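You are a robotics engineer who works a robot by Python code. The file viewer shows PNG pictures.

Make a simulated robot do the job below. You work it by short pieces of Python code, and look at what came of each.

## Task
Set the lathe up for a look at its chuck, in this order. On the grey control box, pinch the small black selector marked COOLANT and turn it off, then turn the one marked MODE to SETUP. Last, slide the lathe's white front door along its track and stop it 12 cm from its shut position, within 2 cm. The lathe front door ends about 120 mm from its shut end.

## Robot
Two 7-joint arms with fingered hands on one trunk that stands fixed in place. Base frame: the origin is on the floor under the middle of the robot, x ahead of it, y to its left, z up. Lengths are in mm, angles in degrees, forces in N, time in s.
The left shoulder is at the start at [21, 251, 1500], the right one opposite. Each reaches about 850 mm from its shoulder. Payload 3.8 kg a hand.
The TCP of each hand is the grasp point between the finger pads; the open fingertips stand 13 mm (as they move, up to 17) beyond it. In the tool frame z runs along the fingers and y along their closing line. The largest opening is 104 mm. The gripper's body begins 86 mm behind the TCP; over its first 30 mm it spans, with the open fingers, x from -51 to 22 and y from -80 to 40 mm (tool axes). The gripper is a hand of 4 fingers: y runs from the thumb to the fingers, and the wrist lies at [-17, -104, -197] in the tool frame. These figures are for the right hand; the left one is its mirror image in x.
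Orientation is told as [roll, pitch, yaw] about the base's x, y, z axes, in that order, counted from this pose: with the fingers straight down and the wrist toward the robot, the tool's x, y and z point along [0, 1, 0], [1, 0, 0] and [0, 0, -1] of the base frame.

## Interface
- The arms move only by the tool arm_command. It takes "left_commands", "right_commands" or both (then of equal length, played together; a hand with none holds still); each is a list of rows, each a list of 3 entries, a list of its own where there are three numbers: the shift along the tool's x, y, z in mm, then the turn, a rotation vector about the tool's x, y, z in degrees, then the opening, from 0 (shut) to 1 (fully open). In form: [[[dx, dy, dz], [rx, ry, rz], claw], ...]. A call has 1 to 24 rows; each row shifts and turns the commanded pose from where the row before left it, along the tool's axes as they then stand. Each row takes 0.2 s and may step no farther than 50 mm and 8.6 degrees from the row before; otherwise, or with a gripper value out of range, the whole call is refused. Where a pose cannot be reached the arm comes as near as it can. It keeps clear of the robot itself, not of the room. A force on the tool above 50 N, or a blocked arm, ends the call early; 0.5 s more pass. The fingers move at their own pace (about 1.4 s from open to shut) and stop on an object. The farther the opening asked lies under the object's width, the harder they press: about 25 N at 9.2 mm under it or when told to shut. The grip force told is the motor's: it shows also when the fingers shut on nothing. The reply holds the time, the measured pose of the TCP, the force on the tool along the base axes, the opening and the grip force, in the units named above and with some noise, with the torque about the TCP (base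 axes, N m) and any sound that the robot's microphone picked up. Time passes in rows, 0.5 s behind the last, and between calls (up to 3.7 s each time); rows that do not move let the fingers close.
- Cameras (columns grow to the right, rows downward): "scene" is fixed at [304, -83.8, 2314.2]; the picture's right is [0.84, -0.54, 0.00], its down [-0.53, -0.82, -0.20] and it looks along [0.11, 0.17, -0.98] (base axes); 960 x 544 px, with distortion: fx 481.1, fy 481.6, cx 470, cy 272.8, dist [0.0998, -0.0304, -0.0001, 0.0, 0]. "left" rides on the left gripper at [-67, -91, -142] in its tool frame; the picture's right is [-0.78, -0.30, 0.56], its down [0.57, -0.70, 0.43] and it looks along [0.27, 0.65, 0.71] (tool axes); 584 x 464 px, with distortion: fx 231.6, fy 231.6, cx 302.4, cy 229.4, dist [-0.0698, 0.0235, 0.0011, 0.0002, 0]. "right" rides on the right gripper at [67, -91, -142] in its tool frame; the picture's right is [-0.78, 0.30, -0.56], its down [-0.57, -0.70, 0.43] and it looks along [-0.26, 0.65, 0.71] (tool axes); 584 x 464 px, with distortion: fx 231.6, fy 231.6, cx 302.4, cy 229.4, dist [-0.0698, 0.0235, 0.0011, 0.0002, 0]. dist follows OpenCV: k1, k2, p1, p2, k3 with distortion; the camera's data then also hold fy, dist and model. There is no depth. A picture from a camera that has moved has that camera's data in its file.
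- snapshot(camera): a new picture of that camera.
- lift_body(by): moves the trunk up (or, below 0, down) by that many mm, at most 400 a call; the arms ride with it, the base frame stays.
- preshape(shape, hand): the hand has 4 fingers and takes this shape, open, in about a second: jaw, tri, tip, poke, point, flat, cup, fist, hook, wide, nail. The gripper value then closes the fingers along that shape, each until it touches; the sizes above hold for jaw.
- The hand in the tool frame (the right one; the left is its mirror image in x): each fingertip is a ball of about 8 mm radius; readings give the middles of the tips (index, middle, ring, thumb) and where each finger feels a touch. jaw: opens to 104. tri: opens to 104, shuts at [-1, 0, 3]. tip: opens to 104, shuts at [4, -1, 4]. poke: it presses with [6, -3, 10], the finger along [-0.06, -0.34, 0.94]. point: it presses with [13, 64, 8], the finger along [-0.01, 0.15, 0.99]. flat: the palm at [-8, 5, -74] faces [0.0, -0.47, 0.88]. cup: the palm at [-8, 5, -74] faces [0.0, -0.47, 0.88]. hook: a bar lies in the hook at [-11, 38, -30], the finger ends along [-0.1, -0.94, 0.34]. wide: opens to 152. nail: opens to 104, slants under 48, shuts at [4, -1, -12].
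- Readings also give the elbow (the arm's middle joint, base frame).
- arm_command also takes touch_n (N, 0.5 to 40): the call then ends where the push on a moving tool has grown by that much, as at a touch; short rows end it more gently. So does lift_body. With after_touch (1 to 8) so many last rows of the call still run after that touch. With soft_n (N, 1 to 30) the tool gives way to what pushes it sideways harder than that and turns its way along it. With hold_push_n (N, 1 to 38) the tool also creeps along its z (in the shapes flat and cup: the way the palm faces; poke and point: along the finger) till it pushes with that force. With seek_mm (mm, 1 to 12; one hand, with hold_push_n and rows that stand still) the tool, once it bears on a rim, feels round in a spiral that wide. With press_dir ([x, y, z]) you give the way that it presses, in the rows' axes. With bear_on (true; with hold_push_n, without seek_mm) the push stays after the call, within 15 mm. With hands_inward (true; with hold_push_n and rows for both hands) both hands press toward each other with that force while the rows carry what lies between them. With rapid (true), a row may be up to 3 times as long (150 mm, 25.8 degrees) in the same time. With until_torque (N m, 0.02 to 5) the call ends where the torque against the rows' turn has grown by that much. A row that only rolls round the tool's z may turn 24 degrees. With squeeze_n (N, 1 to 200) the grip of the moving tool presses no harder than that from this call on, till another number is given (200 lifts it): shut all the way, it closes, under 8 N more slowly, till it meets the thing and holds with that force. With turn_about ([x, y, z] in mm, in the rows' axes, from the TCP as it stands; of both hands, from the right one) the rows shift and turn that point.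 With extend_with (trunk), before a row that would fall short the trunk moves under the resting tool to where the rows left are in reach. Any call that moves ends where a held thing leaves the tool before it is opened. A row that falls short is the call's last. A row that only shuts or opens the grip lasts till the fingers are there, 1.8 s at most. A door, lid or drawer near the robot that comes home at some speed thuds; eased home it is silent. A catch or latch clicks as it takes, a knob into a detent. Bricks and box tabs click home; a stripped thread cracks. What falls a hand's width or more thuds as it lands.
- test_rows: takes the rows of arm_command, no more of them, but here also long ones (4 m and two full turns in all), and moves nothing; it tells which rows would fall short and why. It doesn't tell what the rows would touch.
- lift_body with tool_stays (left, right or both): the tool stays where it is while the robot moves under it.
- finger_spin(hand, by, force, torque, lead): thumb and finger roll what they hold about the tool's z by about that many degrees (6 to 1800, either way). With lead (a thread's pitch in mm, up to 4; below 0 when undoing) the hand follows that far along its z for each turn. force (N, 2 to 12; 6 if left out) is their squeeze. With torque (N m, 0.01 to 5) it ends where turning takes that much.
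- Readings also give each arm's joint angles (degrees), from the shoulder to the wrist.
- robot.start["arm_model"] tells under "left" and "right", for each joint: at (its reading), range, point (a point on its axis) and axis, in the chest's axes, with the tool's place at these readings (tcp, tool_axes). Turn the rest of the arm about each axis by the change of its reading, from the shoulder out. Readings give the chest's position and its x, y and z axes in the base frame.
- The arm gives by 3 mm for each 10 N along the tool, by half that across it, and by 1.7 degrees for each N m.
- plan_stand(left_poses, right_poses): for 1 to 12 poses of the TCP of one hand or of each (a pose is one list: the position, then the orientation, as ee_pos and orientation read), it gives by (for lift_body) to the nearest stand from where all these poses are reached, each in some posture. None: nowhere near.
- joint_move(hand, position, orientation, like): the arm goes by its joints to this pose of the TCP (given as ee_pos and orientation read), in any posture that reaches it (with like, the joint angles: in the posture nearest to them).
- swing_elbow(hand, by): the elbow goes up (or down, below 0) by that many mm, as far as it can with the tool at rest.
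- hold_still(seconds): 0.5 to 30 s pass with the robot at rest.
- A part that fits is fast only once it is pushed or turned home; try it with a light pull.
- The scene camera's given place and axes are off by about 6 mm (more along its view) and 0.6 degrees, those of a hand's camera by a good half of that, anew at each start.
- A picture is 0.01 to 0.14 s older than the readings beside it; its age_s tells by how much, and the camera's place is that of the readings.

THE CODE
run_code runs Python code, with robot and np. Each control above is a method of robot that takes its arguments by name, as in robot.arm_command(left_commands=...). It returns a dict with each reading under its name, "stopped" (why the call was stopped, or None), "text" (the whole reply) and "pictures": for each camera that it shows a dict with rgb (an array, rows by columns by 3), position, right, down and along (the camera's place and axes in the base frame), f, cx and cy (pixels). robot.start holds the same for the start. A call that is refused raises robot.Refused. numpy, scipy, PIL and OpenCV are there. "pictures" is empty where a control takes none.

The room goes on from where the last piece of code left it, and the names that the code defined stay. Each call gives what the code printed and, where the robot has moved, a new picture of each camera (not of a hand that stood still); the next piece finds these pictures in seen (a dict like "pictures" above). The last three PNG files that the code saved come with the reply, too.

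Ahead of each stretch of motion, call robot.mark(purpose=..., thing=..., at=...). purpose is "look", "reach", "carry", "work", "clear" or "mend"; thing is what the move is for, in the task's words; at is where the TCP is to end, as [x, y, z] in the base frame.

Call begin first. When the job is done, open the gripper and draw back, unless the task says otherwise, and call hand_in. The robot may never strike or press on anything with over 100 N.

Request:
begin()

```text
The code runs in /workdir/runs/start0.
time: 0.0
left_ee_pos: [355.4, 421.6, 1433.3]
left_orientation: [0.1, 0.2, 0.0]
left_ft_force: [0.6, -0.8, 0.0]
left_wrist_torque: [0.03, -0.01, -0.01]
left_width: 103.2
left_gripper_force: 0.0
left_shape: jaw
left_fingertips: [[-11.9, 58.6, 2.7], [11.6, 60.2, 5.1], [35.0, 60.3, 0.3], [0.3, -59.9, 0.4]]
left_joint angles: [-0.8, 79.8, 36.1, 128.6, 82.3, -93.2, 32.2]
left_elbow: [43.0, 570.0, 1460.5]
right_ee_pos: [383.3, -344.0, 1447.4]
right_orientation: [0.0, 0.1, 0.0]
right_ft_force: [0.0, -0.1, -0.2]
right_wrist_torque: [-0.01, 0.02, 0.04]
right_width: 103.8
right_gripper_force: 0.1
right_shape: jaw
right_fingertips: [[11.8, 58.8, 3.1], [-11.1, 61.1, 3.7], [-34.7, 58.3, 0.0], [-0.2, -60.9, 0.8]]
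right_joint angles: [80.6, 78.9, -47.6, 130.6, -98.4, 92.5, -131.6]
right_elbow: [107.3, -565.1, 1505.4]
trunk travel left (down, up): [-650.0, 106.0]
chest position: [1.4, 0.0, 1499.3]
chest axes: [[1.0, 0.0004, -0.004], [-0.0004, 1.0, -0.0002], [0.004, 0.0002, 1.0]]
at 0 s; pictures: scene, right, left
```

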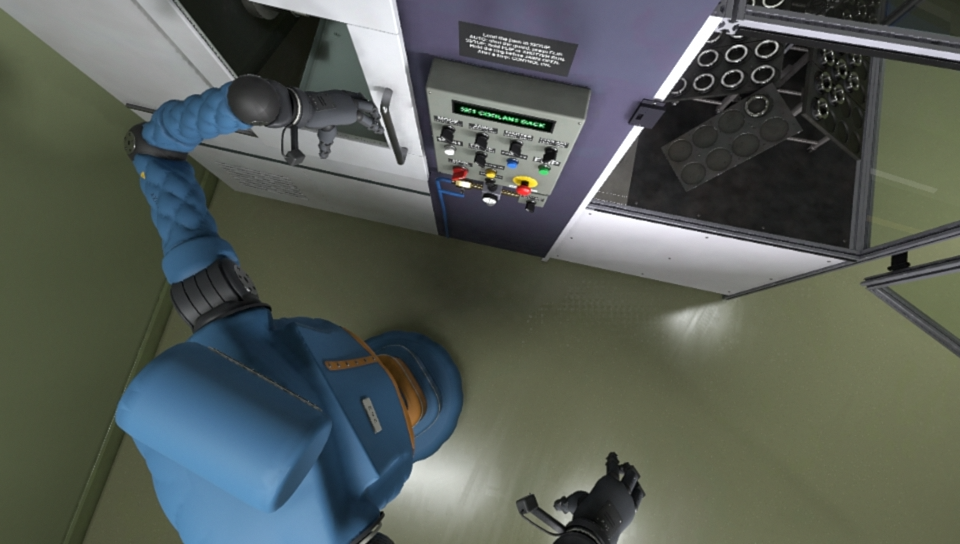

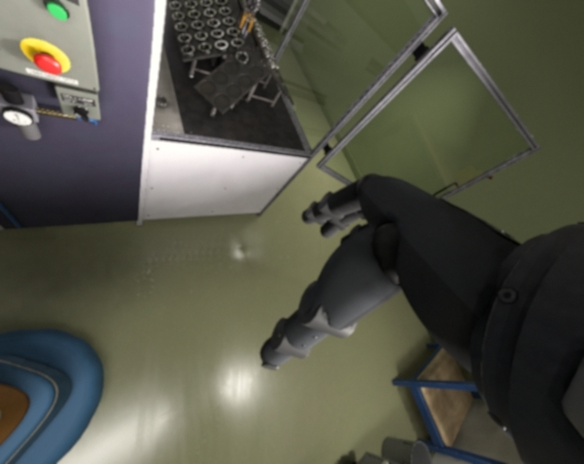

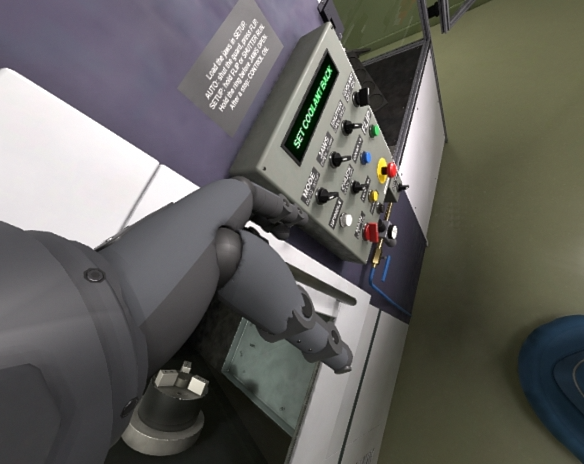

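```python
import cv2, json
from PIL import Image
print(robot.start.keys())
for k,v in robot.start.items():
    if k not in('pictures',): print(k, v)
P=robot.start['pictures']
for k,v in P.items():
    print(k,{a:b for a,b in v.items() if a!='rgb'}, v['rgb'].shape)
def crop(img,x0,y0,x1,y1,s,name):
    im=Image.fromarray(img[y0:y1,x0:x1]).resize(((x1-x0)*s,(y1-y0)*s),Image.LANCZOS); im.save(name)
crop(P['scene']['rgb'],410,10,610,230,5,'a.png')
crop(P['left']['rgb'],230,10,430,290,5,'b.png')
crop(P['scene']['rgb'],100,0,460,240,3,'c.png')
```

```text
dict_keys(['stopped', 'text', 'time', 'left_ee_pos', 'left_orientation', 'left_ft_force', 'left_wrist_torque', 'left_width', 'left_gripper_force', 'left_shape', 'left_fingertips', 'left_joint angles', 'left_elbow', 'right_ee_pos', 'right_orientation', 'right_ft_force', 'right_wrist_torque', 'right_width', 'right_gripper_force', 'right_shape', 'right_fingertips', 'right_joint angles', 'right_elbow', 'trunk travel left (down, up)', 'chest position', 'chest axes', 'pictures', 'arm_model'])
stopped None
text time: 0.0
left_ee_pos: [355.4, 421.6, 1433.3]
left_orientation: [0.1, 0.2, 0.0]
left_ft_force: [0.6, -0.8, 0.0]
left_wrist_torque: [0.03, -0.01, -0.01]
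left_width: 103.2
left_gripper_force: 0.0
left_shape: jaw
left_fingertips: [[-11.9, 58.6, 2.7], [11.6, 60.2, 5.1], [35.0, 60.3, 0.3], [0.3, -59.9, 0.4]]
left_joint angles: [-0.8, 79.8, 36.1, 128.6, 82.3, -93.2, 32.2]
left_elbow: [43.0, 570.0, 1460.5]
right_ee_pos: [383.3, -344.0, 1447.4]
right_orientation: [0.0, 0.1, 0.0]
right_ft_force: [0.0, -0.1, -0.2]
right_wrist_torque: [-0.01, 0.02, 0.04]
right_width: 103.8
right_gripper_force: 0.1
right_shape: jaw
right_fingertips: [[11.8, 58.8, 3.1], [-11.1, 61.1, 3.7], [-34.7, 58.3, 0.0], [-0.2, -60.9, 0.8]]
right_joint angles: [80.6, 78.9, -47.6, 130.6, -98.4, 92.5, -131.6]
right_elbow: [107.3, -565.1, 1505.4]
trunk travel left (down, up): [-650.0, 106.0]
chest position: [1.4, 0.0, 1499.3]
chest axes: [[1.0, 0.0004, -0.004], [-0.0004, 1.0, -0.0002], [0.004, 0.0002, 1.0]]
time 0.0
left_ee_pos [355.4, 421.6, 1433.3]
left_orientation [0.1, 0.2, 0.0]
left_ft_force [0.6, -0.8, 0.0]
left_wrist_torque [0.03, -0.01, -0.01]
left_width 103.2
left_gripper_force 0.0
left_shape jaw
left_fingertips [[-11.9, 58.6, 2.7], [11.6, 60.2, 5.1], [35.0, 60.3, 0.3], [0.3, -59.9, 0.4]]
left_joint angles [-0.8, 79.8, 36.1, 128.6, 82.3, -93.2, 32.2]
left_elbow [43.0, 570.0, 1460.5]
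right_ee_pos [383.3, -344.0, 1447.4]
right_orientation [0.0, 0.1, 0.0]
right_ft_force [0.0, -0.1, -0.2]
right_wrist_torque [-0.01, 0.02, 0.04]
right_width 103.8
right_gripper_force 0.1
right_shape jaw
right_fingertips [[11.8, 58.8, 3.1], [-11.1, 61.1, 3.7], [-34.7, 58.3, 0.0], [-0.2, -60.9, 0.8]]
right_joint angles [80.6, 78.9, -47.6, 130.6, -98.4, 92.5, -131.6]
right_elbow [107.3, -565.1, 1505.4]
trunk travel left (down, up) [-650.0, 106.0]
chest position [1.4, 0.0, 1499.3]
chest axes [[1.0, 0.0004, -0.004], [-0.0004, 1.0, -0.0002], [0.004, 0.0002, 1.0]]
arm_model {'left': {'at': [-0.79, 79.84, 36.05, 128.59, 82.28, -93.15, 32.24], 'range': [[-66.0, 170.0], [-23.0, 147.0], [-147.0, 147.0], [2.0, 144.0], [-164.0, 164.0], [-115.0, 115.0], [-172.0, 172.0]], 'point': [[17.6, 181.4, 0.9], [17.6, 250.4, 0.9], [17.4, 345.6, -16.2], [41.0, 570.8, -39.1], [116.8, 544.7, 20.2], [246.1, 436.9, 132.5], [279.4, 436.9, 88.7]], 'axis': [[0.0, -1.0, -0.0002], [0.9999, 0.0, -0.0122], [0.0022, -0.9844, 0.1762], [0.5788, -0.1424, -0.803], [-0.6388, 0.5329, -0.5549], [-0.4246, -0.8457, -0.3233], [-0.6055, -0.0002, 0.7958]], 'slides': [False, False, False, False, False, False, False], 'tcp': [351.5, 420.1, -63.6], 'tool_axes': [[0.0001, 1.0, 0.0003], [1.0, -0.0001, 0.0046], [0.0046, 0.0003, -1.0]]}, 'right': {'at': [80.58, 78.89, -47.56, 130.63, -98.43, 92.52, -131.58], 'range': [[-66.0, 170.0], [-23.0, 147.0], [-147.0, 147.0], [2.0, 144.0], [-164.0, 164.0], [-115.0, 115.0], [-172.0, 172.0]], 'point': [[17.6, -181.9, 0.8], [17.6, -250.9, 0.8], [36.0, -345.8, -2.3], [103.3, -563.1, 6.9], [171.1, -511.2, 58.3], [272.6, -360.1, 146.7], [305.9, -360.1, 103.0]], 'axis': [[0.0, -1.0, -0.0002], [-0.162, 0.0002, -0.9868], [0.1901, -0.9813, -0.0314], [-0.5339, -0.1302, 0.8355], [0.5015, 0.7468, 0.4368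], [-0.5952, 0.6642, -0.4524], [0.6053, 0.0003, -0.796]], 'slides': [False, False, False, False, False, False, False], 'tcp': [377.9, -343.2, -49.3], 'tool_axes': [[0.0004, 1.0, 0.0007], [1.0, -0.0004, 0.0044], [0.0044, 0.0007, -1.0]]}}
scene {'position': array([ 304. ,  -83.8, 2314.2]), 'right': array([ 0.8401, -0.5425,  0.    ]), 'down': array([-0.5318, -0.8235, -0.1974]), 'along': array([ 0.1071,  0.1658, -0.9803]), 'f': 481.1, 'cx': 470.0, 'cy': 272.8, 'fy': 481.6, 'dist': array([ 0.0998, -0.0304, -0.0001,  0.    ,  0.    ]), 'model': 'radial', 'age_s': 0.026} (544, 960, 3)
right {'position': array([ 292.2, -276.1, 1590.2]), 'right': array([ 0.297 , -0.7758,  0.5568]), 'down': array([-0.7018, -0.5727, -0.4237]), 'along': array([ 0.6476, -0.2649, -0.7145]), 'f': 231.6, 'cx': 302.4, 'cy': 229.4, 'fy': 231.6, 'dist': array([-0.0698,  0.0235,  0.0011,  0.0002,  0.    ]), 'model': 'radial', 'age_s': 0.038} (464, 584, 3)
left {'position': array([ 265.4,  353.6, 1574.6]), 'right': array([-0.2969, -0.7748, -0.5581]), 'down': array([-0.7004,  0.574 , -0.4243]), 'along': array([ 0.6491,  0.2649, -0.7132]), 'f': 231.6, 'cx': 302.4, 'cy': 229.4, 'fy': 231.6, 'dist': array([-0.0698,  0.0235,  0.0011,  0.0002,  0.    ]), 'model': 'radial', 'age_s': 0.025} (464, 584, 3)
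at 0 s; pictures: a.png, b.png, c.png
```

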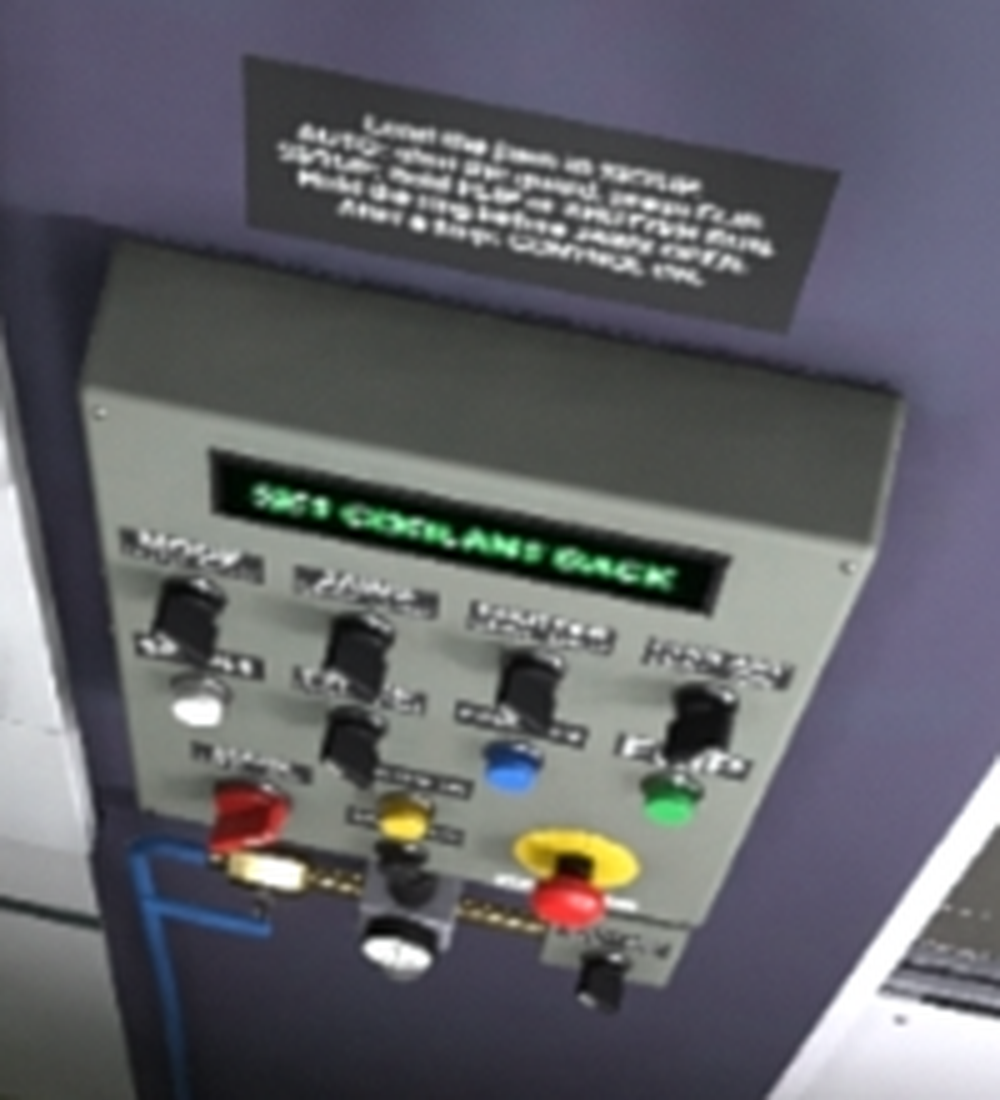

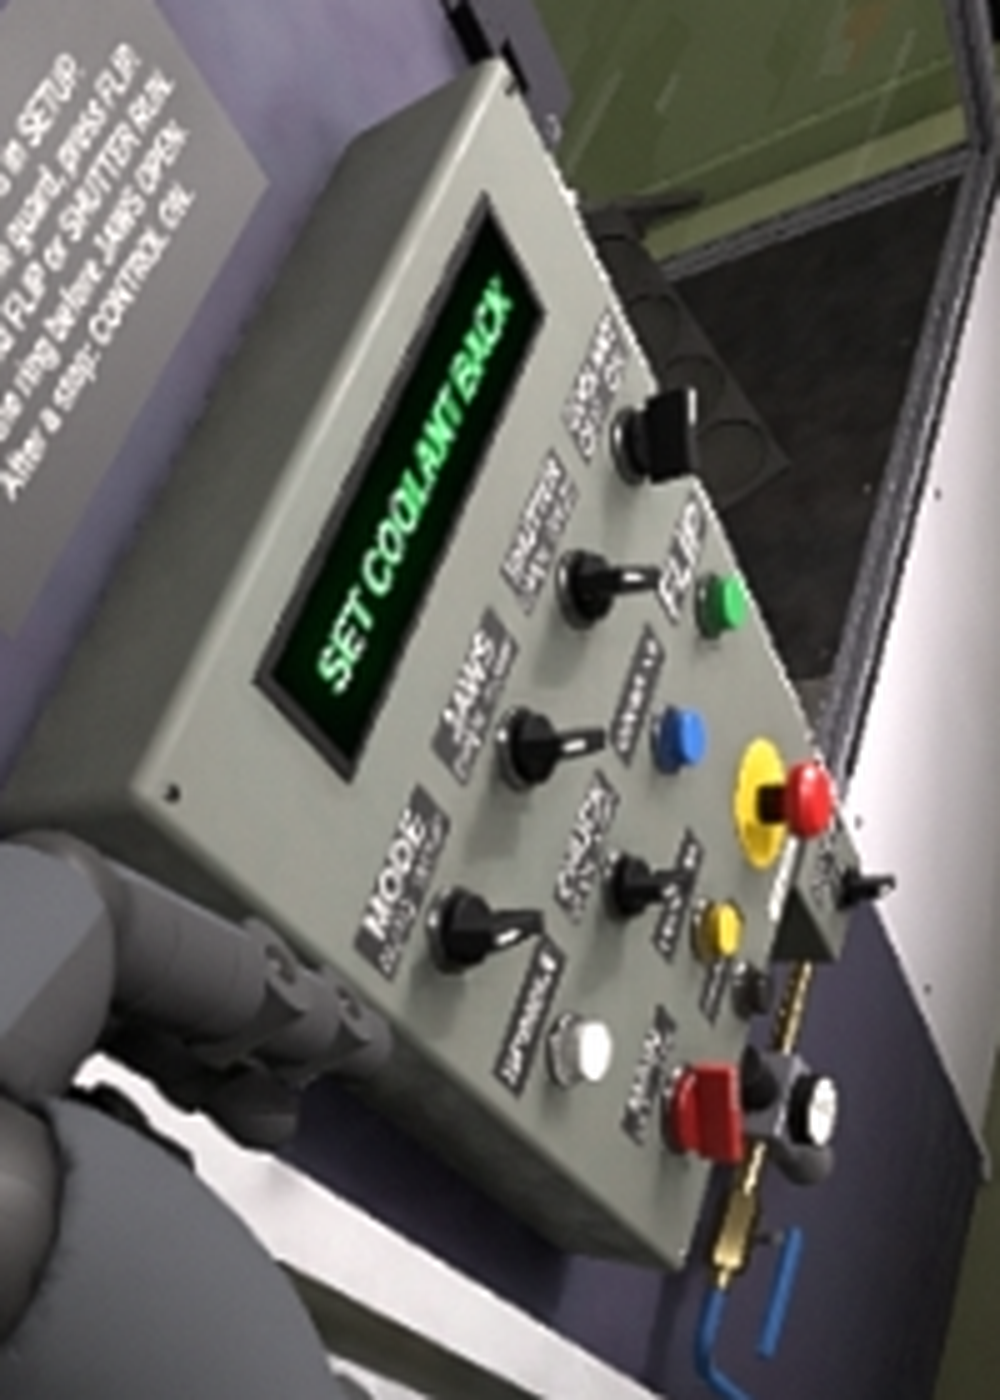

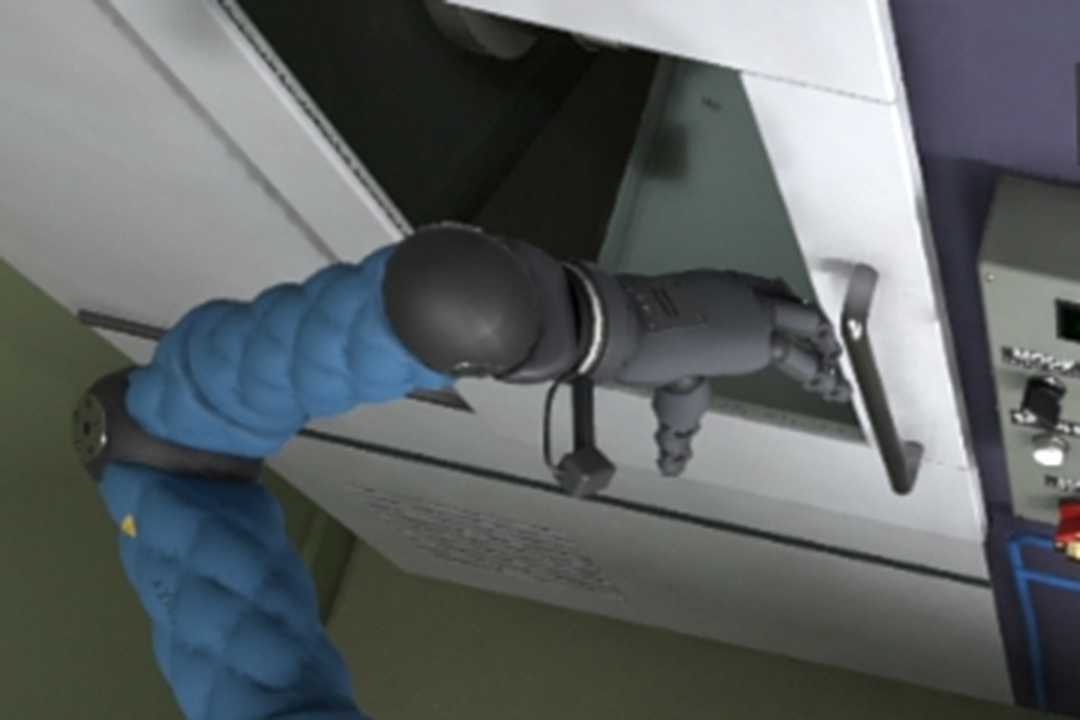

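```python
from scipy.spatial.transform import Rotation as Rot
np.set_printoptions(precision=2,suppress=True,linewidth=160)
def KD(c): return np.array([[c['f'],0,c['cx']],[0,c.get('fy',c['f']),c['cy']],[0,0,1.]]), np.array(c['dist'],float)
def Rc(c): return np.array([c['right'],c['down'],c['along']],float).T
def ray(c,uv):
    K,D=KD(c)
    p=cv2.undistortPointsIter(np.array([[uv]],float),K,D,None,None,(3,100,1e-9))[0,0]
    d=Rc(c)@np.array([p[0],p[1],1]); return np.array(c['position'],float),d/np.linalg.norm(d)
def proj(c,X):
    K,D=KD(c); X=np.atleast_2d(np.array(X,float))
    Y=(X-c['position'])@Rc(c)
    return cv2.projectPoints(Y,np.zeros(3),np.zeros(3),K,D)[0][:,0]
def tri(obs):
    A=np.zeros((3,3));b=np.zeros(3)
    for c,uv in obs:
        o,d=ray(c,uv);M=np.eye(3)-np.outer(d,d);A+=M;b+=M@o
    X=np.linalg.solve(A,b)
    e=[np.linalg.norm(np.cross(X-ray(c,uv)[0],ray(c,uv)[1])) for c,uv in obs]
    return X,np.array(e)
def unc(p,x0,y0,s): return (x0+(p[0]+.5)/s-.5,y0+(p[1]+.5)/s-.5)
F={'sTL':((100,412),(172,793)),'sTR':((848,566),(510,88)),'dTL':((210,450),(253,682)),'dBL':((213,512),(350,781)),'dTR':((730,555),(486,192)),'dBR':((714,615),(546,314)),
'white':((197,708),(596,1050)),'blue':((511,772),(688,737)),'green':((668,803),(733,602)),'yellow':((404,822),(726,928)),'estop':((570,903),(815,798)),'gauge':((397,955),(823,1110)),
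'cBL':((140,808),(682,1268)),'cTL':((83,388),(132,785)),'cTR':((877,548),(503,60)),'signBR':((787,332),(268,183))}
T={}
for k,(a,b) in F.items():
    T[k],e=tri([(P['scene'],unc(a,410,10,5)),(P['left'],unc(b,230,10,5))]);print(k,T[k],e)
crop(P['right']['rgb'],0,0,160,160,6,'a.png')
crop(P['left']['rgb'],220,200,420,400,5,'b.png')
crop(P['scene']['rgb'],340,0,460,220,5,'c.png')
```

```text
sTL [ 535.48  426.26 1419.28] [1.2 1.2]
sTR [ 753.21  209.31 1417.23] [3.28 3.28]
dTL [ 567.12  394.2  1410.14] [2.13 2.13]
dBL [ 566.3   393.34 1364.  ] [1.73 1.73]
dTR [ 719.9   241.25 1409.2 ] [2.47 2.47]
dBR [ 721.76  240.65 1360.65] [3.45 3.45]
white [ 548.81  390.93 1202.94] [2.1 2.1]
blue [ 662.78  281.58 1199.12] [3.73 3.73]
green [ 717.97  225.44 1198.89] [3. 3.]
yellow [ 625.97  315.1  1119.08] [3.9 3.9]
estop [ 683.09  237.58 1091.32] [4.08 4.08]
gauge [636.63 320.29 897.06] [6.89 6.89]
cBL [ 526.36  427.01 1045.31] [4.44 4.44]
cTL [ 532.13  431.38 1430.86] [0.61 0.61]
cTR [ 763.21  205.94 1423.24] [1.82 1.82]
signBR [ 774.75  293.98 1444.79] [2.6 2.6]
at 0 s; pictures: a.png, b.png, c.png
```

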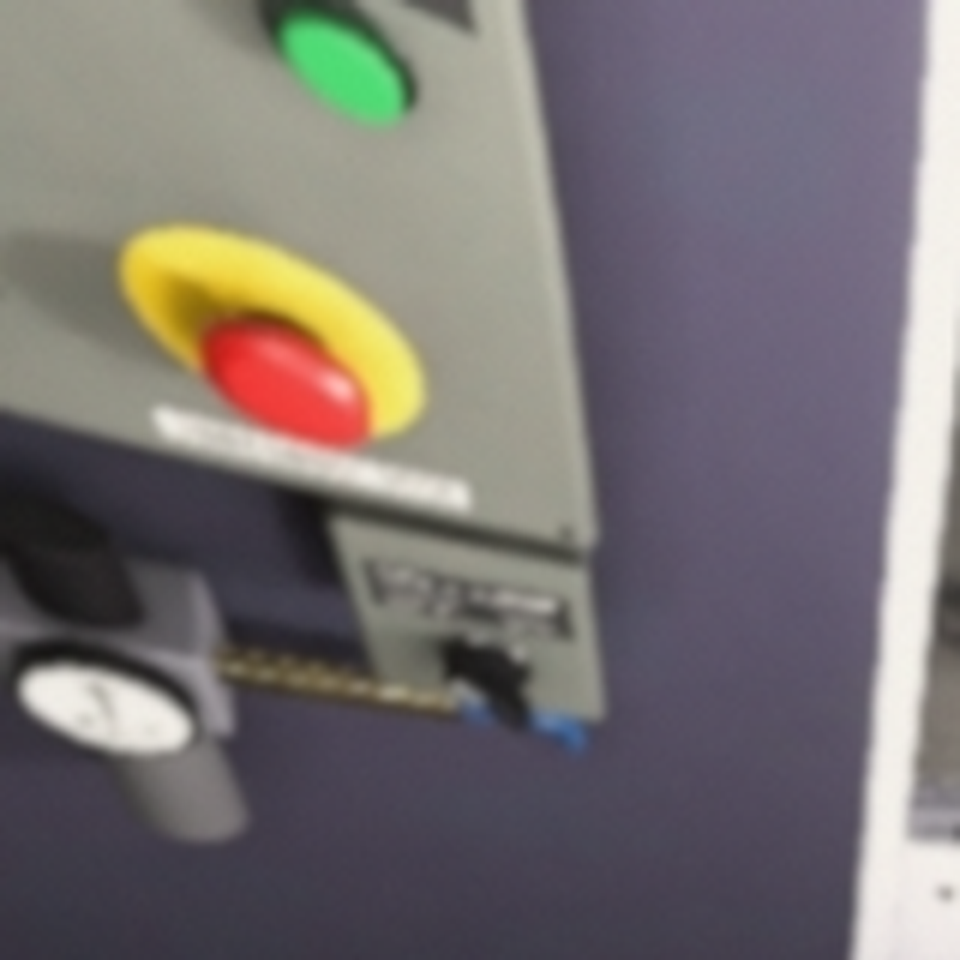

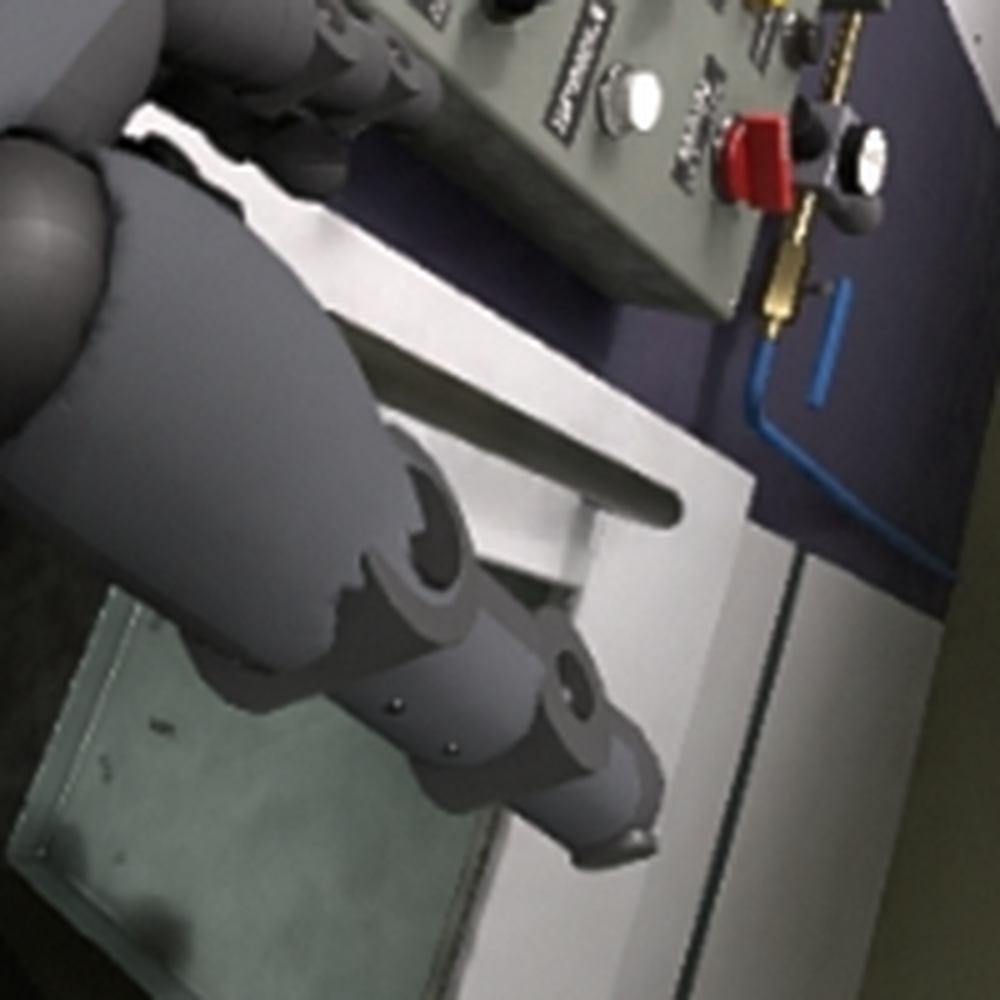

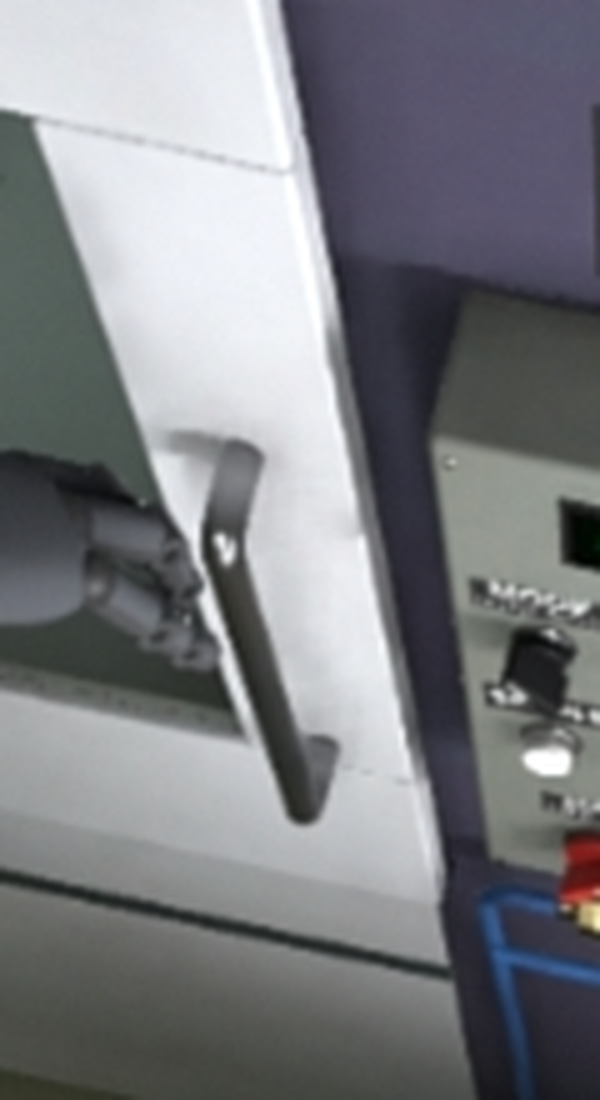

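```python
def avg(cam,n=6):
    L=[robot.snapshot(camera=cam) for i in range(n)]
    L=[(l['pictures'][cam] if 'pictures' in l else l) for l in L]
    c=dict(L[-1]); c['rgb']=np.mean([l['rgb'] for l in L],0).round().astype(np.uint8)
    for k in('position','right','down','along'): c[k]=np.mean([l[k] for l in L],0)
    return c
S0=avg('scene');L0=avg('left');R0=avg('right')
for k,p in {'green':(343,68),'estop':(290,385),'gauge':(105,708)}.items():
    a,b=F[k]
    o=[(S0,unc(a,410,10,5)),(L0,unc(b,230,10,5)),(R0,unc(p,0,0,6))]
    print(k,tri(o),tri(o[1:]),tri([o[0],o[2]]))
print('handle bottom',tri([(S0,unc((303,808),340,0,5)),(L0,unc((665,508),220,200,5))]))
print('door corner',tri([(S0,unc((443,903),340,0,5)),(L0,unc((753,480),220,200,5))]))
def rect(c,O,u,v,ur,vr,s,name=None):
    us=np.arange(ur[0],ur[1],1/s);vs=np.arange(vr[1],vr[0],-1/s)
    U,V=np.meshgrid(us,vs)
    X=O+U.reshape(-1,1)*u+V.reshape(-1,1)*v
    p=proj(c,X).astype(np.float32).reshape(U.shape+(2,))
    im=cv2.remap(c['rgb'],p[...,0],p[...,1],cv2.INTER_CUBIC)
    if name: Image.fromarray(im).save(name)
    return im
u=np.array([1,-1,0])/2**.5;n=np.array([1,1,0])/2**.5;ez=np.array([0,0,1.])
for k,X in T.items(): print(k,round(X@u,1),round(X@n,1),round(X[2],1))
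rect(L0,680*n,u,ez,(60,410),(1150,1440),3.2,'a.png')
rect(S0,680*n,u,ez,(60,410),(1150,1440),3.2,'b.png')
crop(L0['rgb'],290,60,390,220,8,'c.png')
```

```text
green (array([ 722.36,  224.18, 1196.74]), array([5.31, 2.64, 4.9 ])) (array([ 728.64,  225.46, 1194.43]), array([1.39, 1.39])) (array([ 718.67,  219.71, 1201.54]), array([4.43, 4.43]))
estop (array([ 687.19,  236.58, 1089.84]), array([6.45, 3.3 , 5.74])) (array([ 693.83,  238.72, 1086.55]), array([2.09, 2.09])) (array([ 682.2 ,  229.91, 1098.64]), array([4.97, 4.97]))
gauge (array([643.59, 320.27, 887.26]), array([9.73, 5.65, 6.35])) (array([652.57, 324.09, 880.4 ]), array([0.69, 0.69])) (array([637.59, 311.73, 898.45]), array([7.01, 7.01]))
handle bottom (array([ 448.79,  490.41, 1082.49]), array([3.42, 3.42]))
door corner (array([518.47, 493.55, 857.24]), array([5.75, 5.75]))
sTL 77.2 680.0 1419.3
sTR 384.6 680.6 1417.2
dTL 122.3 679.8 1410.1
dBL 122.3 678.6 1364.0
dTR 338.5 679.6 1409.2
dBR 340.2 680.5 1360.6
white 111.6 664.5 1202.9
blue 269.6 667.8 1199.1
green 348.3 667.1 1198.9
yellow 219.8 665.4 1119.1
estop 315.0 651.0 1091.3
gauge 223.7 676.6 897.1
cBL 70.3 674.1 1045.3
cTL 71.2 681.3 1430.9
cTR 394.0 685.3 1423.2
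signBR 340.0 755.7 1444.8
at 0 s; pictures: a.png, b.png, c.png
```

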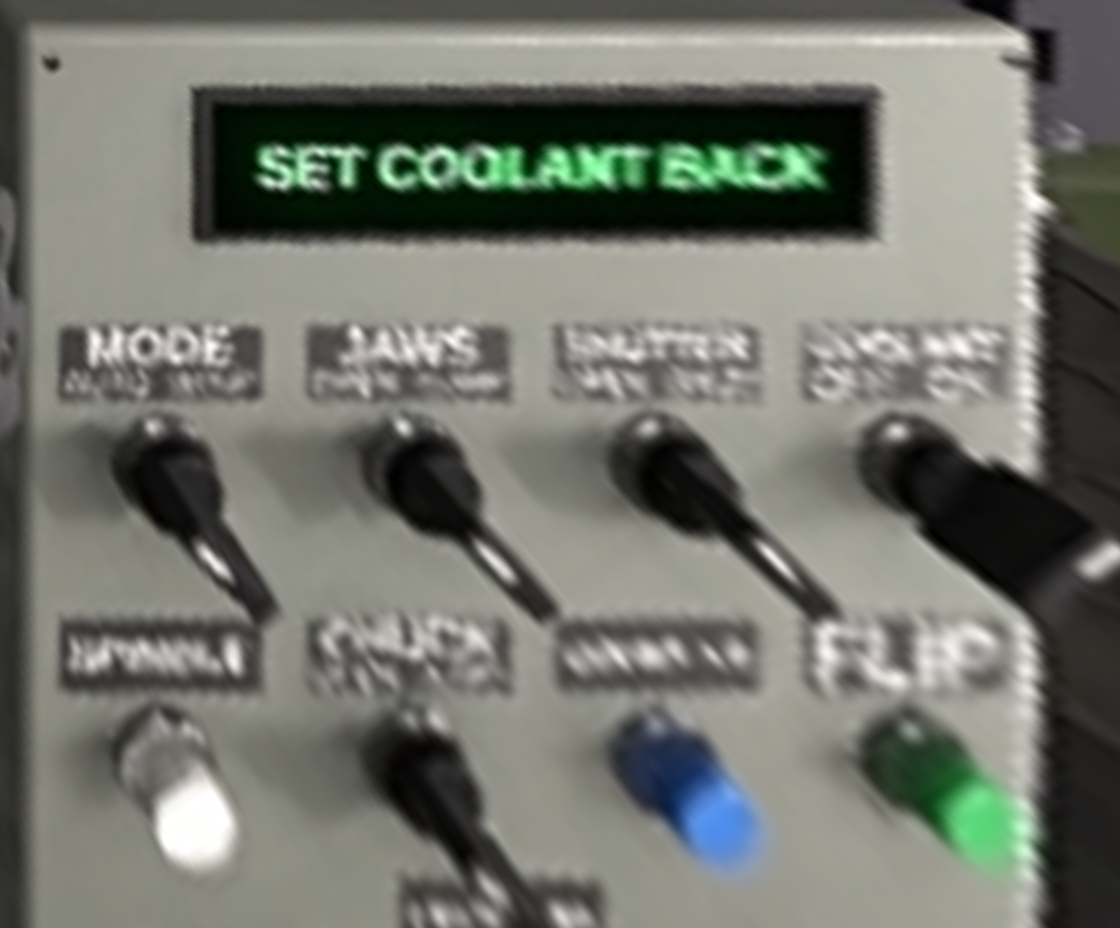

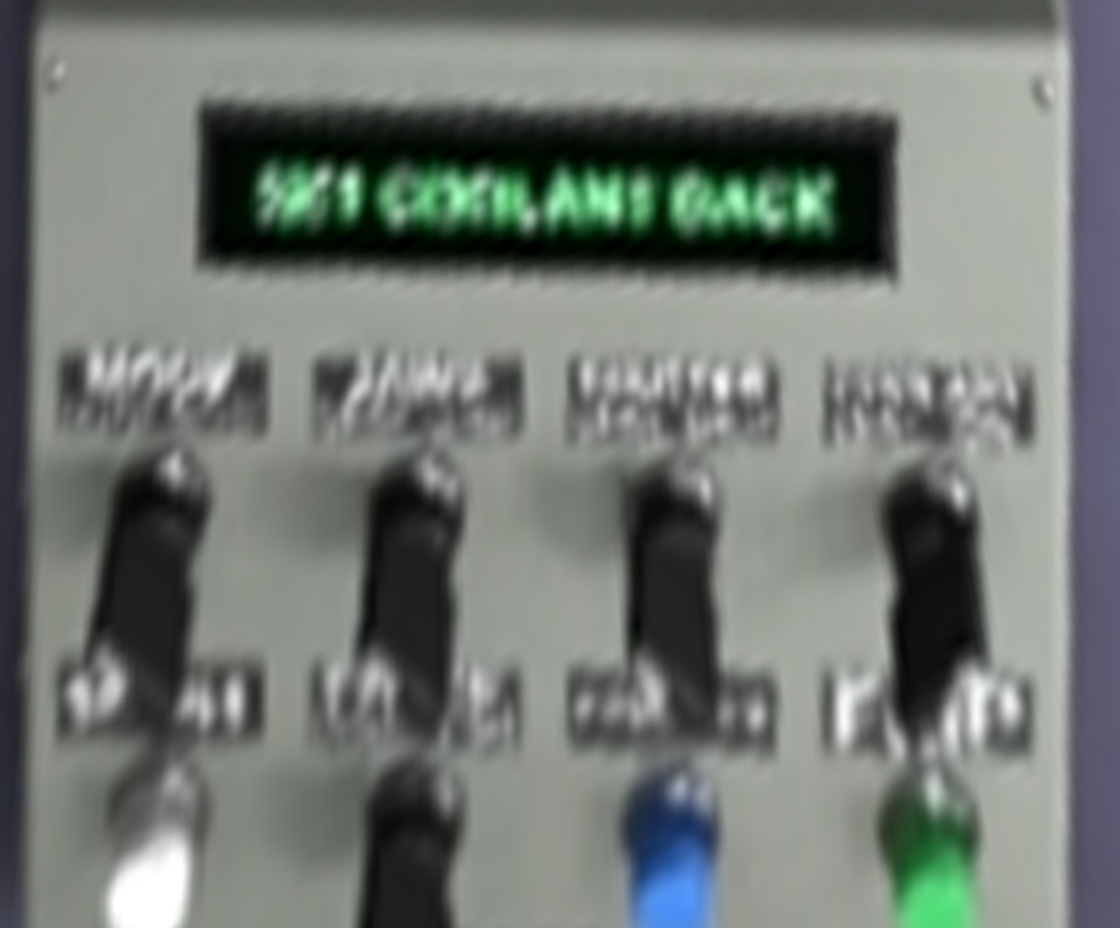

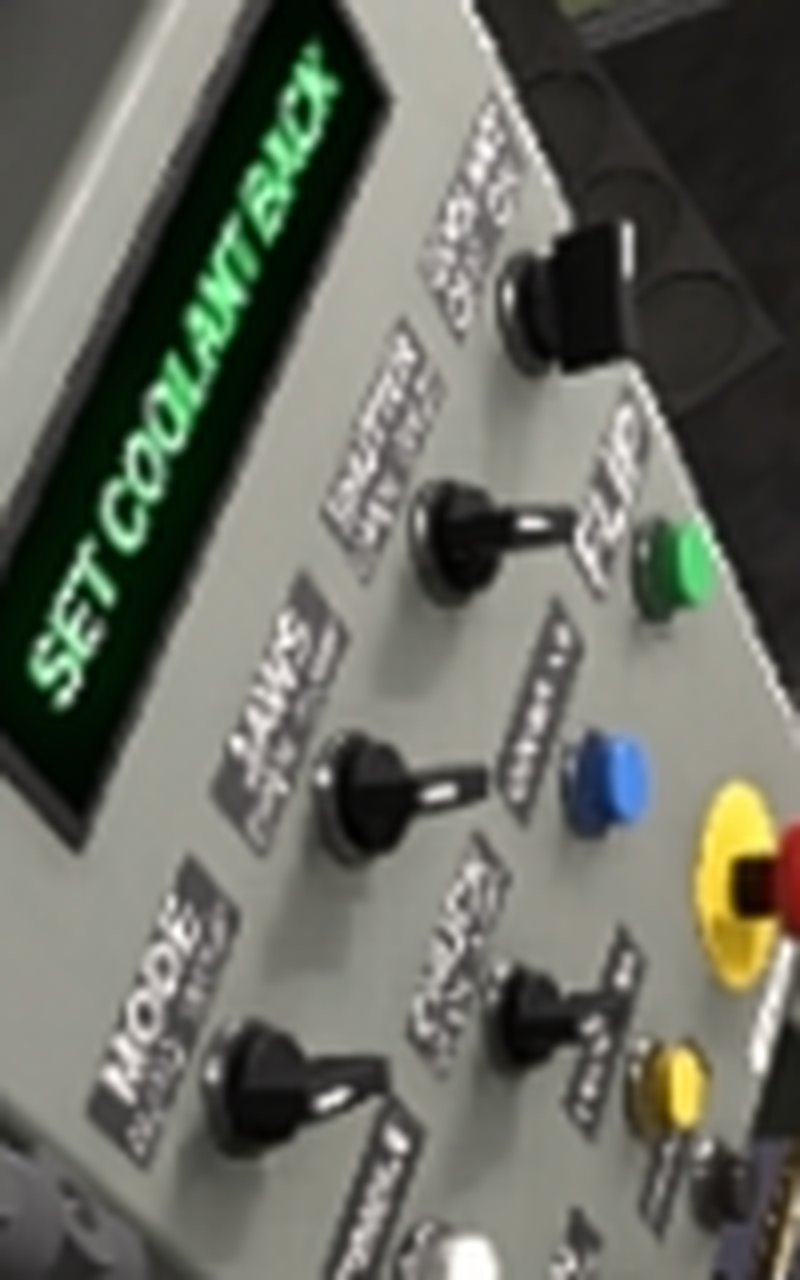

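```python
from scipy.optimize import least_squares
from scipy.spatial.transform import Slerp
B0=np.array([[0,1,0],[1,0,0],[0,0,-1.]]).T
def o2R(o): return Rot.from_euler('xyz',o,degrees=True).as_matrix()@B0
def R2o(R): return Rot.from_matrix(R@B0.T).as_euler('xyz',degrees=True)
def Rphi(phi,u=u,n=n):
    a=np.radians(phi); y=np.cos(a)*u+np.sin(a)*ez; return np.array([np.cross(y,n),y,n]).T
def W(a,b,z): return a*u+b*n+z*ez
def UNZ(X): return np.array([X@u,X@n,X[2]])
AM=robot.start['arm_model']['left']
chest_p=np.array(robot.start['chest position']);chest_R=np.array(robot.start['chest axes']).T
def fk(q,full=False):
    R=np.eye(3);t=np.zeros(3);pts=[]
    for i in range(7):
        a=np.array(AM['axis'][i]);a=a/np.linalg.norm(a);p=np.array(AM['point'][i])
        pts.append(chest_p+chest_R@(R@p+t))
        Ri=Rot.from_rotvec(a*np.radians(q[i]-AM['at'][i])).as_matrix()
        t=R@(p-Ri@p)+t;R=R@Ri
    X=chest_p+chest_R@(R@np.array(AM['tcp'])+t);RR=chest_R@R@np.array(AM['tool_axes']).T
    return (X,RR,np.array(pts)) if full else (X,RR)
rng_=np.array(AM['range'])
def ik(X,R,q0,w=0.02):
    def f(q):
        x,r=fk(q);return np.r_[x-X,np.degrees(Rot.from_matrix(r@R.T).as_rotvec())*3,w*(q-q0)]
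    s=least_squares(f,np.clip(q0,rng_[:,0]+.01,rng_[:,1]-.01),bounds=(rng_[:,0],rng_[:,1]));return s.x,np.linalg.norm(s.fun[:6])
def rows_from(poses,X0,R0_,claws):
    rows=[];X=np.array(X0,float);R=R0_
    if np.isscalar(claws): claws=[claws]*len(poses)
    for (x,r),c in zip(poses,claws):
        rows.append([(R.T@(x-X)).tolist(),np.degrees(Rot.from_matrix(R.T@r).as_rotvec()).tolist(),float(c)]);X=x;R=r
    return rows
def interp(X0,Ra,X1,Rb,N,via=None):
    sl=Slerp([0,1],Rot.from_matrix([Ra,Rb]));out=[]
    for s in np.arange(1,N+1)/N:
        x=(1-s)*X0+s*X1 if via is None else (1-s)**2*X0+2*s*(1-s)*via+s*s*X1
        out.append((x,sl(s).as_matrix()))
    return out
Xs=np.array(robot.start['left_ee_pos']);Rs=o2R(robot.start['left_orientation']);qs=np.array(robot.start['left_joint angles'])
print(fk(qs),UNZ(Xs))
for phi in(-45,135):print(phi,np.degrees(Rot.from_matrix(Rs.T@Rphi(phi)).magnitude()))
path=interp(Xs,Rs,W(345,570,1295),Rphi(-45),20)
q=qs
for x,r in path:
    q,e=ik(x,r,q);pts=fk(q,True)[2];print(UNZ(x),q,round(e,1),'elb',UNZ(pts[3]),'wr',UNZ(pts[5]))
print(robot.test_rows(left_commands=rows_from(path,Xs,Rs,0.5)))
seq=[(W(345,570,1295),Rphi(-45)),(W(345,655,1295),Rphi(-45)),(W(345,655,1295),Rphi(0)),(W(345,655,1295),Rphi(45)),(W(345,590,1295),Rphi(45)),(W(110,590,1295),Rphi(45)),(W(110,655,1295),Rphi(45)),(W(110,655,1295),Rphi(0)),(W(110,655,1295),Rphi(-45)),(W(110,590,1295),Rphi(-45)),(W(-29,590,1260),Rphi(0)),(W(-29,670,1260),Rphi(0)),(W(-149,670,1260),Rphi(0)),(W(-149,570,1260),Rphi(0))]
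for x,r in seq:
    q,e=ik(x,r,q);pts=fk(q,True)[2];print(UNZ(x),q,round(e,1),'elb',UNZ(pts[3]),'wr',UNZ(pts[5]))
print(robot.test_rows(left_commands=rows_from(seq,Xs,Rs,0.5)))
```

```text
(array([ 352.28,  420.26, 1434.21]), array([[ 0.,  1.,  0.],
       [ 1., -0.,  0.],
       [ 0.,  0., -1.]])) [ -46.81  549.42 1433.3 ]
-45 119.91835887044999
135 120.16345864242993
[ -27.22  550.45 1426.38] [ -4.04  88.12  31.72 128.76  81.49 -84.77  32.4 ] 0.0 elb [-374.01  436.52 1503.15] wr [-104.34  481.7  1624.31]
[  -7.63  551.48 1419.47] [ -8.98  96.5   30.29 129.25  80.4  -77.24  33.39] 0.0 elb [-365.54  439.21 1546.68] wr [ -77.2   475.22 1617.44]
[  11.96  552.51 1412.55] [-14.64 104.38  30.68 129.36  78.59 -71.32  34.72] 0.0 elb [-347.54  442.98 1585.1 ] wr [ -50.56  468.32 1609.66]
[  31.55  553.54 1405.64] [-20.05 111.49  31.82 129.09  76.15 -67.18  36.13] 0.0 elb [-322.87  447.47 1615.84] wr [ -24.48  461.08 1600.99]
[  51.14  554.57 1398.72] [-24.97 118.    33.17 128.45  73.39 -64.48  37.43] 0.0 elb [-294.21  451.81 1639.54] wr [   0.96  453.61 1591.43]
[  70.73  555.6  1391.81] [-29.37 124.06  34.47 127.45  70.56 -62.86  38.44] 0.0 elb [-263.35  455.32 1657.26] wr [  25.69  445.99 1581.03]
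[  90.32  556.62 1384.89] [-33.32 129.78  35.62 126.11  67.82 -62.01  39.01] 0.0 elb [-231.5   457.56 1669.93] wr [  49.66  438.31 1569.82]
[ 109.91  557.65 1377.98] [-36.89 135.21  36.54 124.43  65.28 -61.69  39.08] 0.0 elb [-199.51  458.28 1678.34] wr [  72.82  430.68 1557.84]
[ 129.5   558.68 1371.07] [-40.12 140.4   37.22 122.44  62.97 -61.7   38.61] 0.0 elb [-167.99  457.41 1683.13] wr [  95.13  423.18 1545.15]
[ 149.09  559.71 1364.15] [-43.08 145.37  37.64 120.17  60.9  -61.88  37.62] 0.0 elb [-137.41  454.95 1684.85] wr [ 116.56  415.91 1531.81]
[ 168.69  560.74 1357.24] [-48.9  147.    42.23 117.63  57.83 -65.85  33.6 ] 0.0 elb [-115.92  463.12 1667.89] wr [ 137.09  408.97 1517.91]
[ 188.28  561.77 1350.32] [-56.76 147.    49.47 114.84  53.65 -71.7   27.25] 0.0 elb [ -99.87  476.11 1638.34] wr [ 156.71  402.43 1503.5 ]
[ 207.87  562.8  1343.4 ] [-65.52 147.    57.7  111.83  48.49 -77.55  19.51] 0.0 elb [ -85.64  487.36 1602.74] wr [ 175.43  396.39 1488.68]
[ 227.46  563.83 1336.49] [-66.   147.    56.7  111.6   45.37 -73.82  15.36] 13.5 elb [ -85.18  488.15 1600.08] wr [ 174.35  399.42 1480.86]
[ 247.05  564.86 1329.58] [-66.   147.    55.14 111.36  42.36 -69.48  11.37] 27.3 elb [ -85.42  488.45 1599.37] wr [ 172.34  403.75 1473.56]
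[ 266.64  565.88 1322.66] [-66.   147.    53.58 110.93  39.34 -65.03   7.3 ] 40.9 elb [ -85.67  488.75 1598.67] wr [ 170.47  408.93 1466.53]
[ 286.23  566.91 1315.75] [-66.   147.    52.04 110.33  36.35 -60.52   3.14] 54.3 elb [ -85.95  489.04 1597.98] wr [ 168.77  414.93 1459.89]
[ 305.82  567.94 1308.83] [-66.   147.    50.56 109.55  33.43 -55.97  -1.12] 67.5 elb [ -86.23  489.33 1597.33] wr [ 167.26  421.66 1453.77]
[ 325.41  568.97 1301.91] [-66.   147.    49.16 108.62  30.61 -51.42  -5.49] 80.7 elb [ -86.51  489.6  1596.72] wr [ 165.96  428.98 1448.31]
[ 345.  570. 1295.] [-66.   147.    47.87 107.56  27.94 -46.94  -9.99] 93.8 elb [ -86.78  489.85 1596.17] wr [ 164.9   436.73 1443.6 ]
{'stopped': None, 'text': 'every row is in reach\nleft fingertips at the last pose, as now bent (base frame): [[673.0, 136.0, 1247.0], [686.0, 125.0, 1263.0], [695.0, 110.0, 1280.0], [618.0, 188.0, 1340.0]]', 'every row is in reach': '', 'left fingertips at the last pose, as now bent (base frame)': [[673.0, 136.0, 1247.0], [686.0, 125.0, 1263.0], [695.0, 110.0, 1280.0], [618.0, 188.0, 1340.0]], 'pictures': {}}
[ 345.  570. 1295.] [-66.   147.    47.87 107.56  27.94 -46.94  -9.99] 93.8 elb [ -86.78  489.85 1596.17] wr [ 164.9   436.73 1443.6 ]
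[ 345.  655. 1295.] [-66.   147.    43.35  96.44  27.5  -37.78 -11.6 ] 89.3 elb [ -87.85  490.72 1594.28] wr [ 167.8   499.87 1439.35]
[ 345.  655. 1295.] [-66.   147.    36.51  99.39  -7.11 -46.21  50.37] 91.9 elb [ -89.75  492.02 1591.61] wr [ 143.69  499.98 1404.85]
[ 345.  655. 1295.] [-66.   147.    32.6  102.1  -16.8  -63.5   92.46] 128.8 elb [ -91.    492.74 1590.2 ] wr [ 126.74  494.81 1385.2 ]
[ 345.  590. 1295.] [-66.   147.    34.98 110.38 -16.18 -69.08  88.23] 131.8 elb [ -90.23  492.3  1591.05] wr [ 122.46  449.8  1385.14]
[ 110.  590. 1295.] [ -66.    147.     10.59  128.33  -20.45 -111.07  100.95] 54.5 elb [ -99.72  496.46 1584.08] wr [ -10.45  406.44 1313.22]
[ 110.  655. 1295.] [ -66.    147.      8.05  117.76  -19.1  -104.03  106.82] 46.1 elb [-100.88  496.83 1583.6 ] wr [  -3.32  461.67 1303.09]
[ 110.  655. 1295.] [-64.94 147.     9.61 118.45 -17.34 -88.76  67.08] 0.0 elb [-101.29  495.48 1588.71] wr [   5.5   458.42 1311.83]
[ 110.  655. 1295.] [-55.3  147.    15.75 120.02  12.46 -63.88  16.24] 0.0 elb [-111.85  481.25 1632.52] wr [  48.    458.42 1380.79]
[ 110.  590. 1295.] [-58.35 147.    22.85 129.95  15.56 -77.06  14.32] 0.0 elb [-104.37  484.63 1621.44] wr [  48.02  393.43 1380.82]
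[ -29.  590. 1260.] [-66.   116.39  -0.02 133.32 -48.66 -93.13  52.42] 3.5 elb [-266.95  495.7  1531.  ] wr [-135.99  395.26 1281.6 ]
[ -29.  670. 1260.] [-61.3  117.    -0.55 120.02 -46.4  -81.69  61.86] 0.0 elb [-266.32  494.32 1543.97] wr [-133.49  473.42 1276.83]
[-149.  670. 1260.] [-50.81 120.45 -32.19 117.8  -56.62 -92.85  80.9 ] 0.0 elb [-272.61  485.95 1575.01] wr [-253.49  473.42 1276.82]
[-149.  570. 1260.] [ -54.62  115.8   -34.49  133.    -64.76 -104.92   65.43] 0.0 elb [-291.95  483.04 1552.42] wr [-253.5   373.42 1276.84]
{'stopped': None, 'text': 'every row is in reach\nleft fingertips at the last pose, as now bent (base frame): [[342.0, 467.0, 1249.0], [343.0, 467.0, 1272.0], [340.0, 465.0, 1296.0], [256.0, 550.0, 1260.0]]', 'every row is in reach': '', 'left fingertips at the last pose, as now bent (base frame)': [[342.0, 467.0, 1249.0], [343.0, 467.0, 1272.0], [340.0, 465.0, 1296.0], [256.0, 550.0, 1260.0]], 'pictures': {}}
at 0 s; pictures: scene
```

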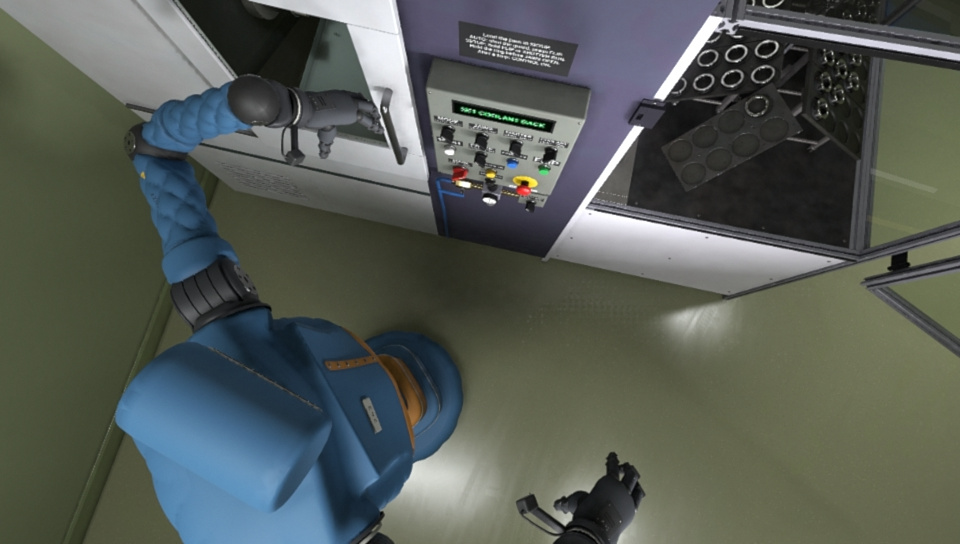

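```python
def show(r):
    X=np.array(r['left_ee_pos']);R=o2R(r['left_orientation'])
    y=R[:,1]
    print('stopped',r['stopped'],'| t',r['time'],'| UNZ',UNZ(X),'phi %.1f'%np.degrees(np.arctan2(y[2],y@u)),'zaxis',UNZ(R[:,2])*57.3)
    print(r['text'])
robot.mark(purpose='reach',thing='COOLANT selector',at=W(345,652,1295).tolist())
r=robot.preshape(shape='tri',hand='left');show(r)
Xs=np.array(r['left_ee_pos']);Rs=o2R(r['left_orientation'])
goal=W(345,585,1295)
N=20
ss=np.arange(1,N+1)/N
ease=lambda s: 0.5*s+0.5*(3*s*s-2*s**3)
sl=Slerp([0,1],Rot.from_matrix([Rs,Rphi(-45)]))
c1=W(60,500,1400);c2=W(335,500,1295)
path=[((1-s)**3*Xs+3*s*(1-s)**2*c1+3*s*s*(1-s)*c2+s**3*goal, sl(min(1,s/0.95)).as_matrix()) for s in ease(ss)]
cl=np.interp(ss,[0,0.6,1],[1,0.42,0.42])
rows=rows_from(path,Xs,Rs,cl)
print(max(np.linalg.norm(x[0]) for x in rows),max(np.linalg.norm(x[1]) for x in rows))
t=robot.test_rows(left_commands=rows);print(t['text'])
if 'every row is in reach' in t['text']:
    r=robot.arm_command(left_commands=rows);show(r)
    Xc,Rcmd=path[-1]
```

```text
stopped None | t 0.9 | UNZ [ -46.53  549.42 1433.1 ] phi -0.3 zaxis [ -0.21  -0.07 -57.3 ]
time: 0.9
left_ee_pos: [355.6, 421.4, 1433.1]
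left_orientation: [0.1, 0.2, 0.0]
left_ft_force: [-0.4, 0.0, 1.6]
left_wrist_torque: [0.0, -0.01, 0.01]
left_width: 103.9
left_gripper_force: 0.1
left_shape: tri
left_fingertips: [[-11.9, 58.6, 2.7], [11.6, 60.2, 5.1], [29.7, -8.0, -48.5], [0.3, -59.9, 0.4]]
left_joint angles: [-0.8, 79.9, 36.0, 128.5, 82.3, -93.1, 32.3]
left_elbow: [42.5, 570.7, 1460.3]
right_ee_pos: [383.2, -344.3, 1447.3]
right_orientation: [0.0, 0.1, 0.0]
right_ft_force: [0.4, -0.1, 0.8]
right_wrist_torque: [0.03, 0.0, 0.0]
right_width: 103.8
right_gripper_force: 0.1
right_shape: jaw
right_fingertips: [[11.8, 58.8, 3.1], [-11.1, 61.1, 3.7], [-34.7, 58.3, 0.0], [-0.2, -60.9, 0.8]]
right_joint angles: [80.6, 78.8, -47.6, 130.6, -98.4, 92.6, -131.6]
right_elbow: [107.3, -565.1, 1505.4]
trunk travel left (down, up): [-650.0, 106.0]
chest position: [1.4, 0.0, 1499.3]
chest axes: [[1.0, 0.0, -0.004], [0.0, 1.0, -0.0002], [0.004, 0.0002, 1.0]]
33.77595457455244 7.873586983730883
left hand would fall short: row 11, 12, 13, 14, 15, 16, 17, 18 (row 11: joint 1, 2 at its end (1 is at the shoulder); short by 15.0 mm and 3.0 degrees; another posture of the arm reaches the last pose; with extend_with the robot looks for a place from which the rows are in reach)
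left fingertips at the last pose, as now bent (base frame): [[684.0, 147.0, 1248.0], [696.0, 136.0, 1263.0], [635.0, 124.0, 1325.0], [628.0, 199.0, 1340.0]]
at 1 s; pictures: scene
```

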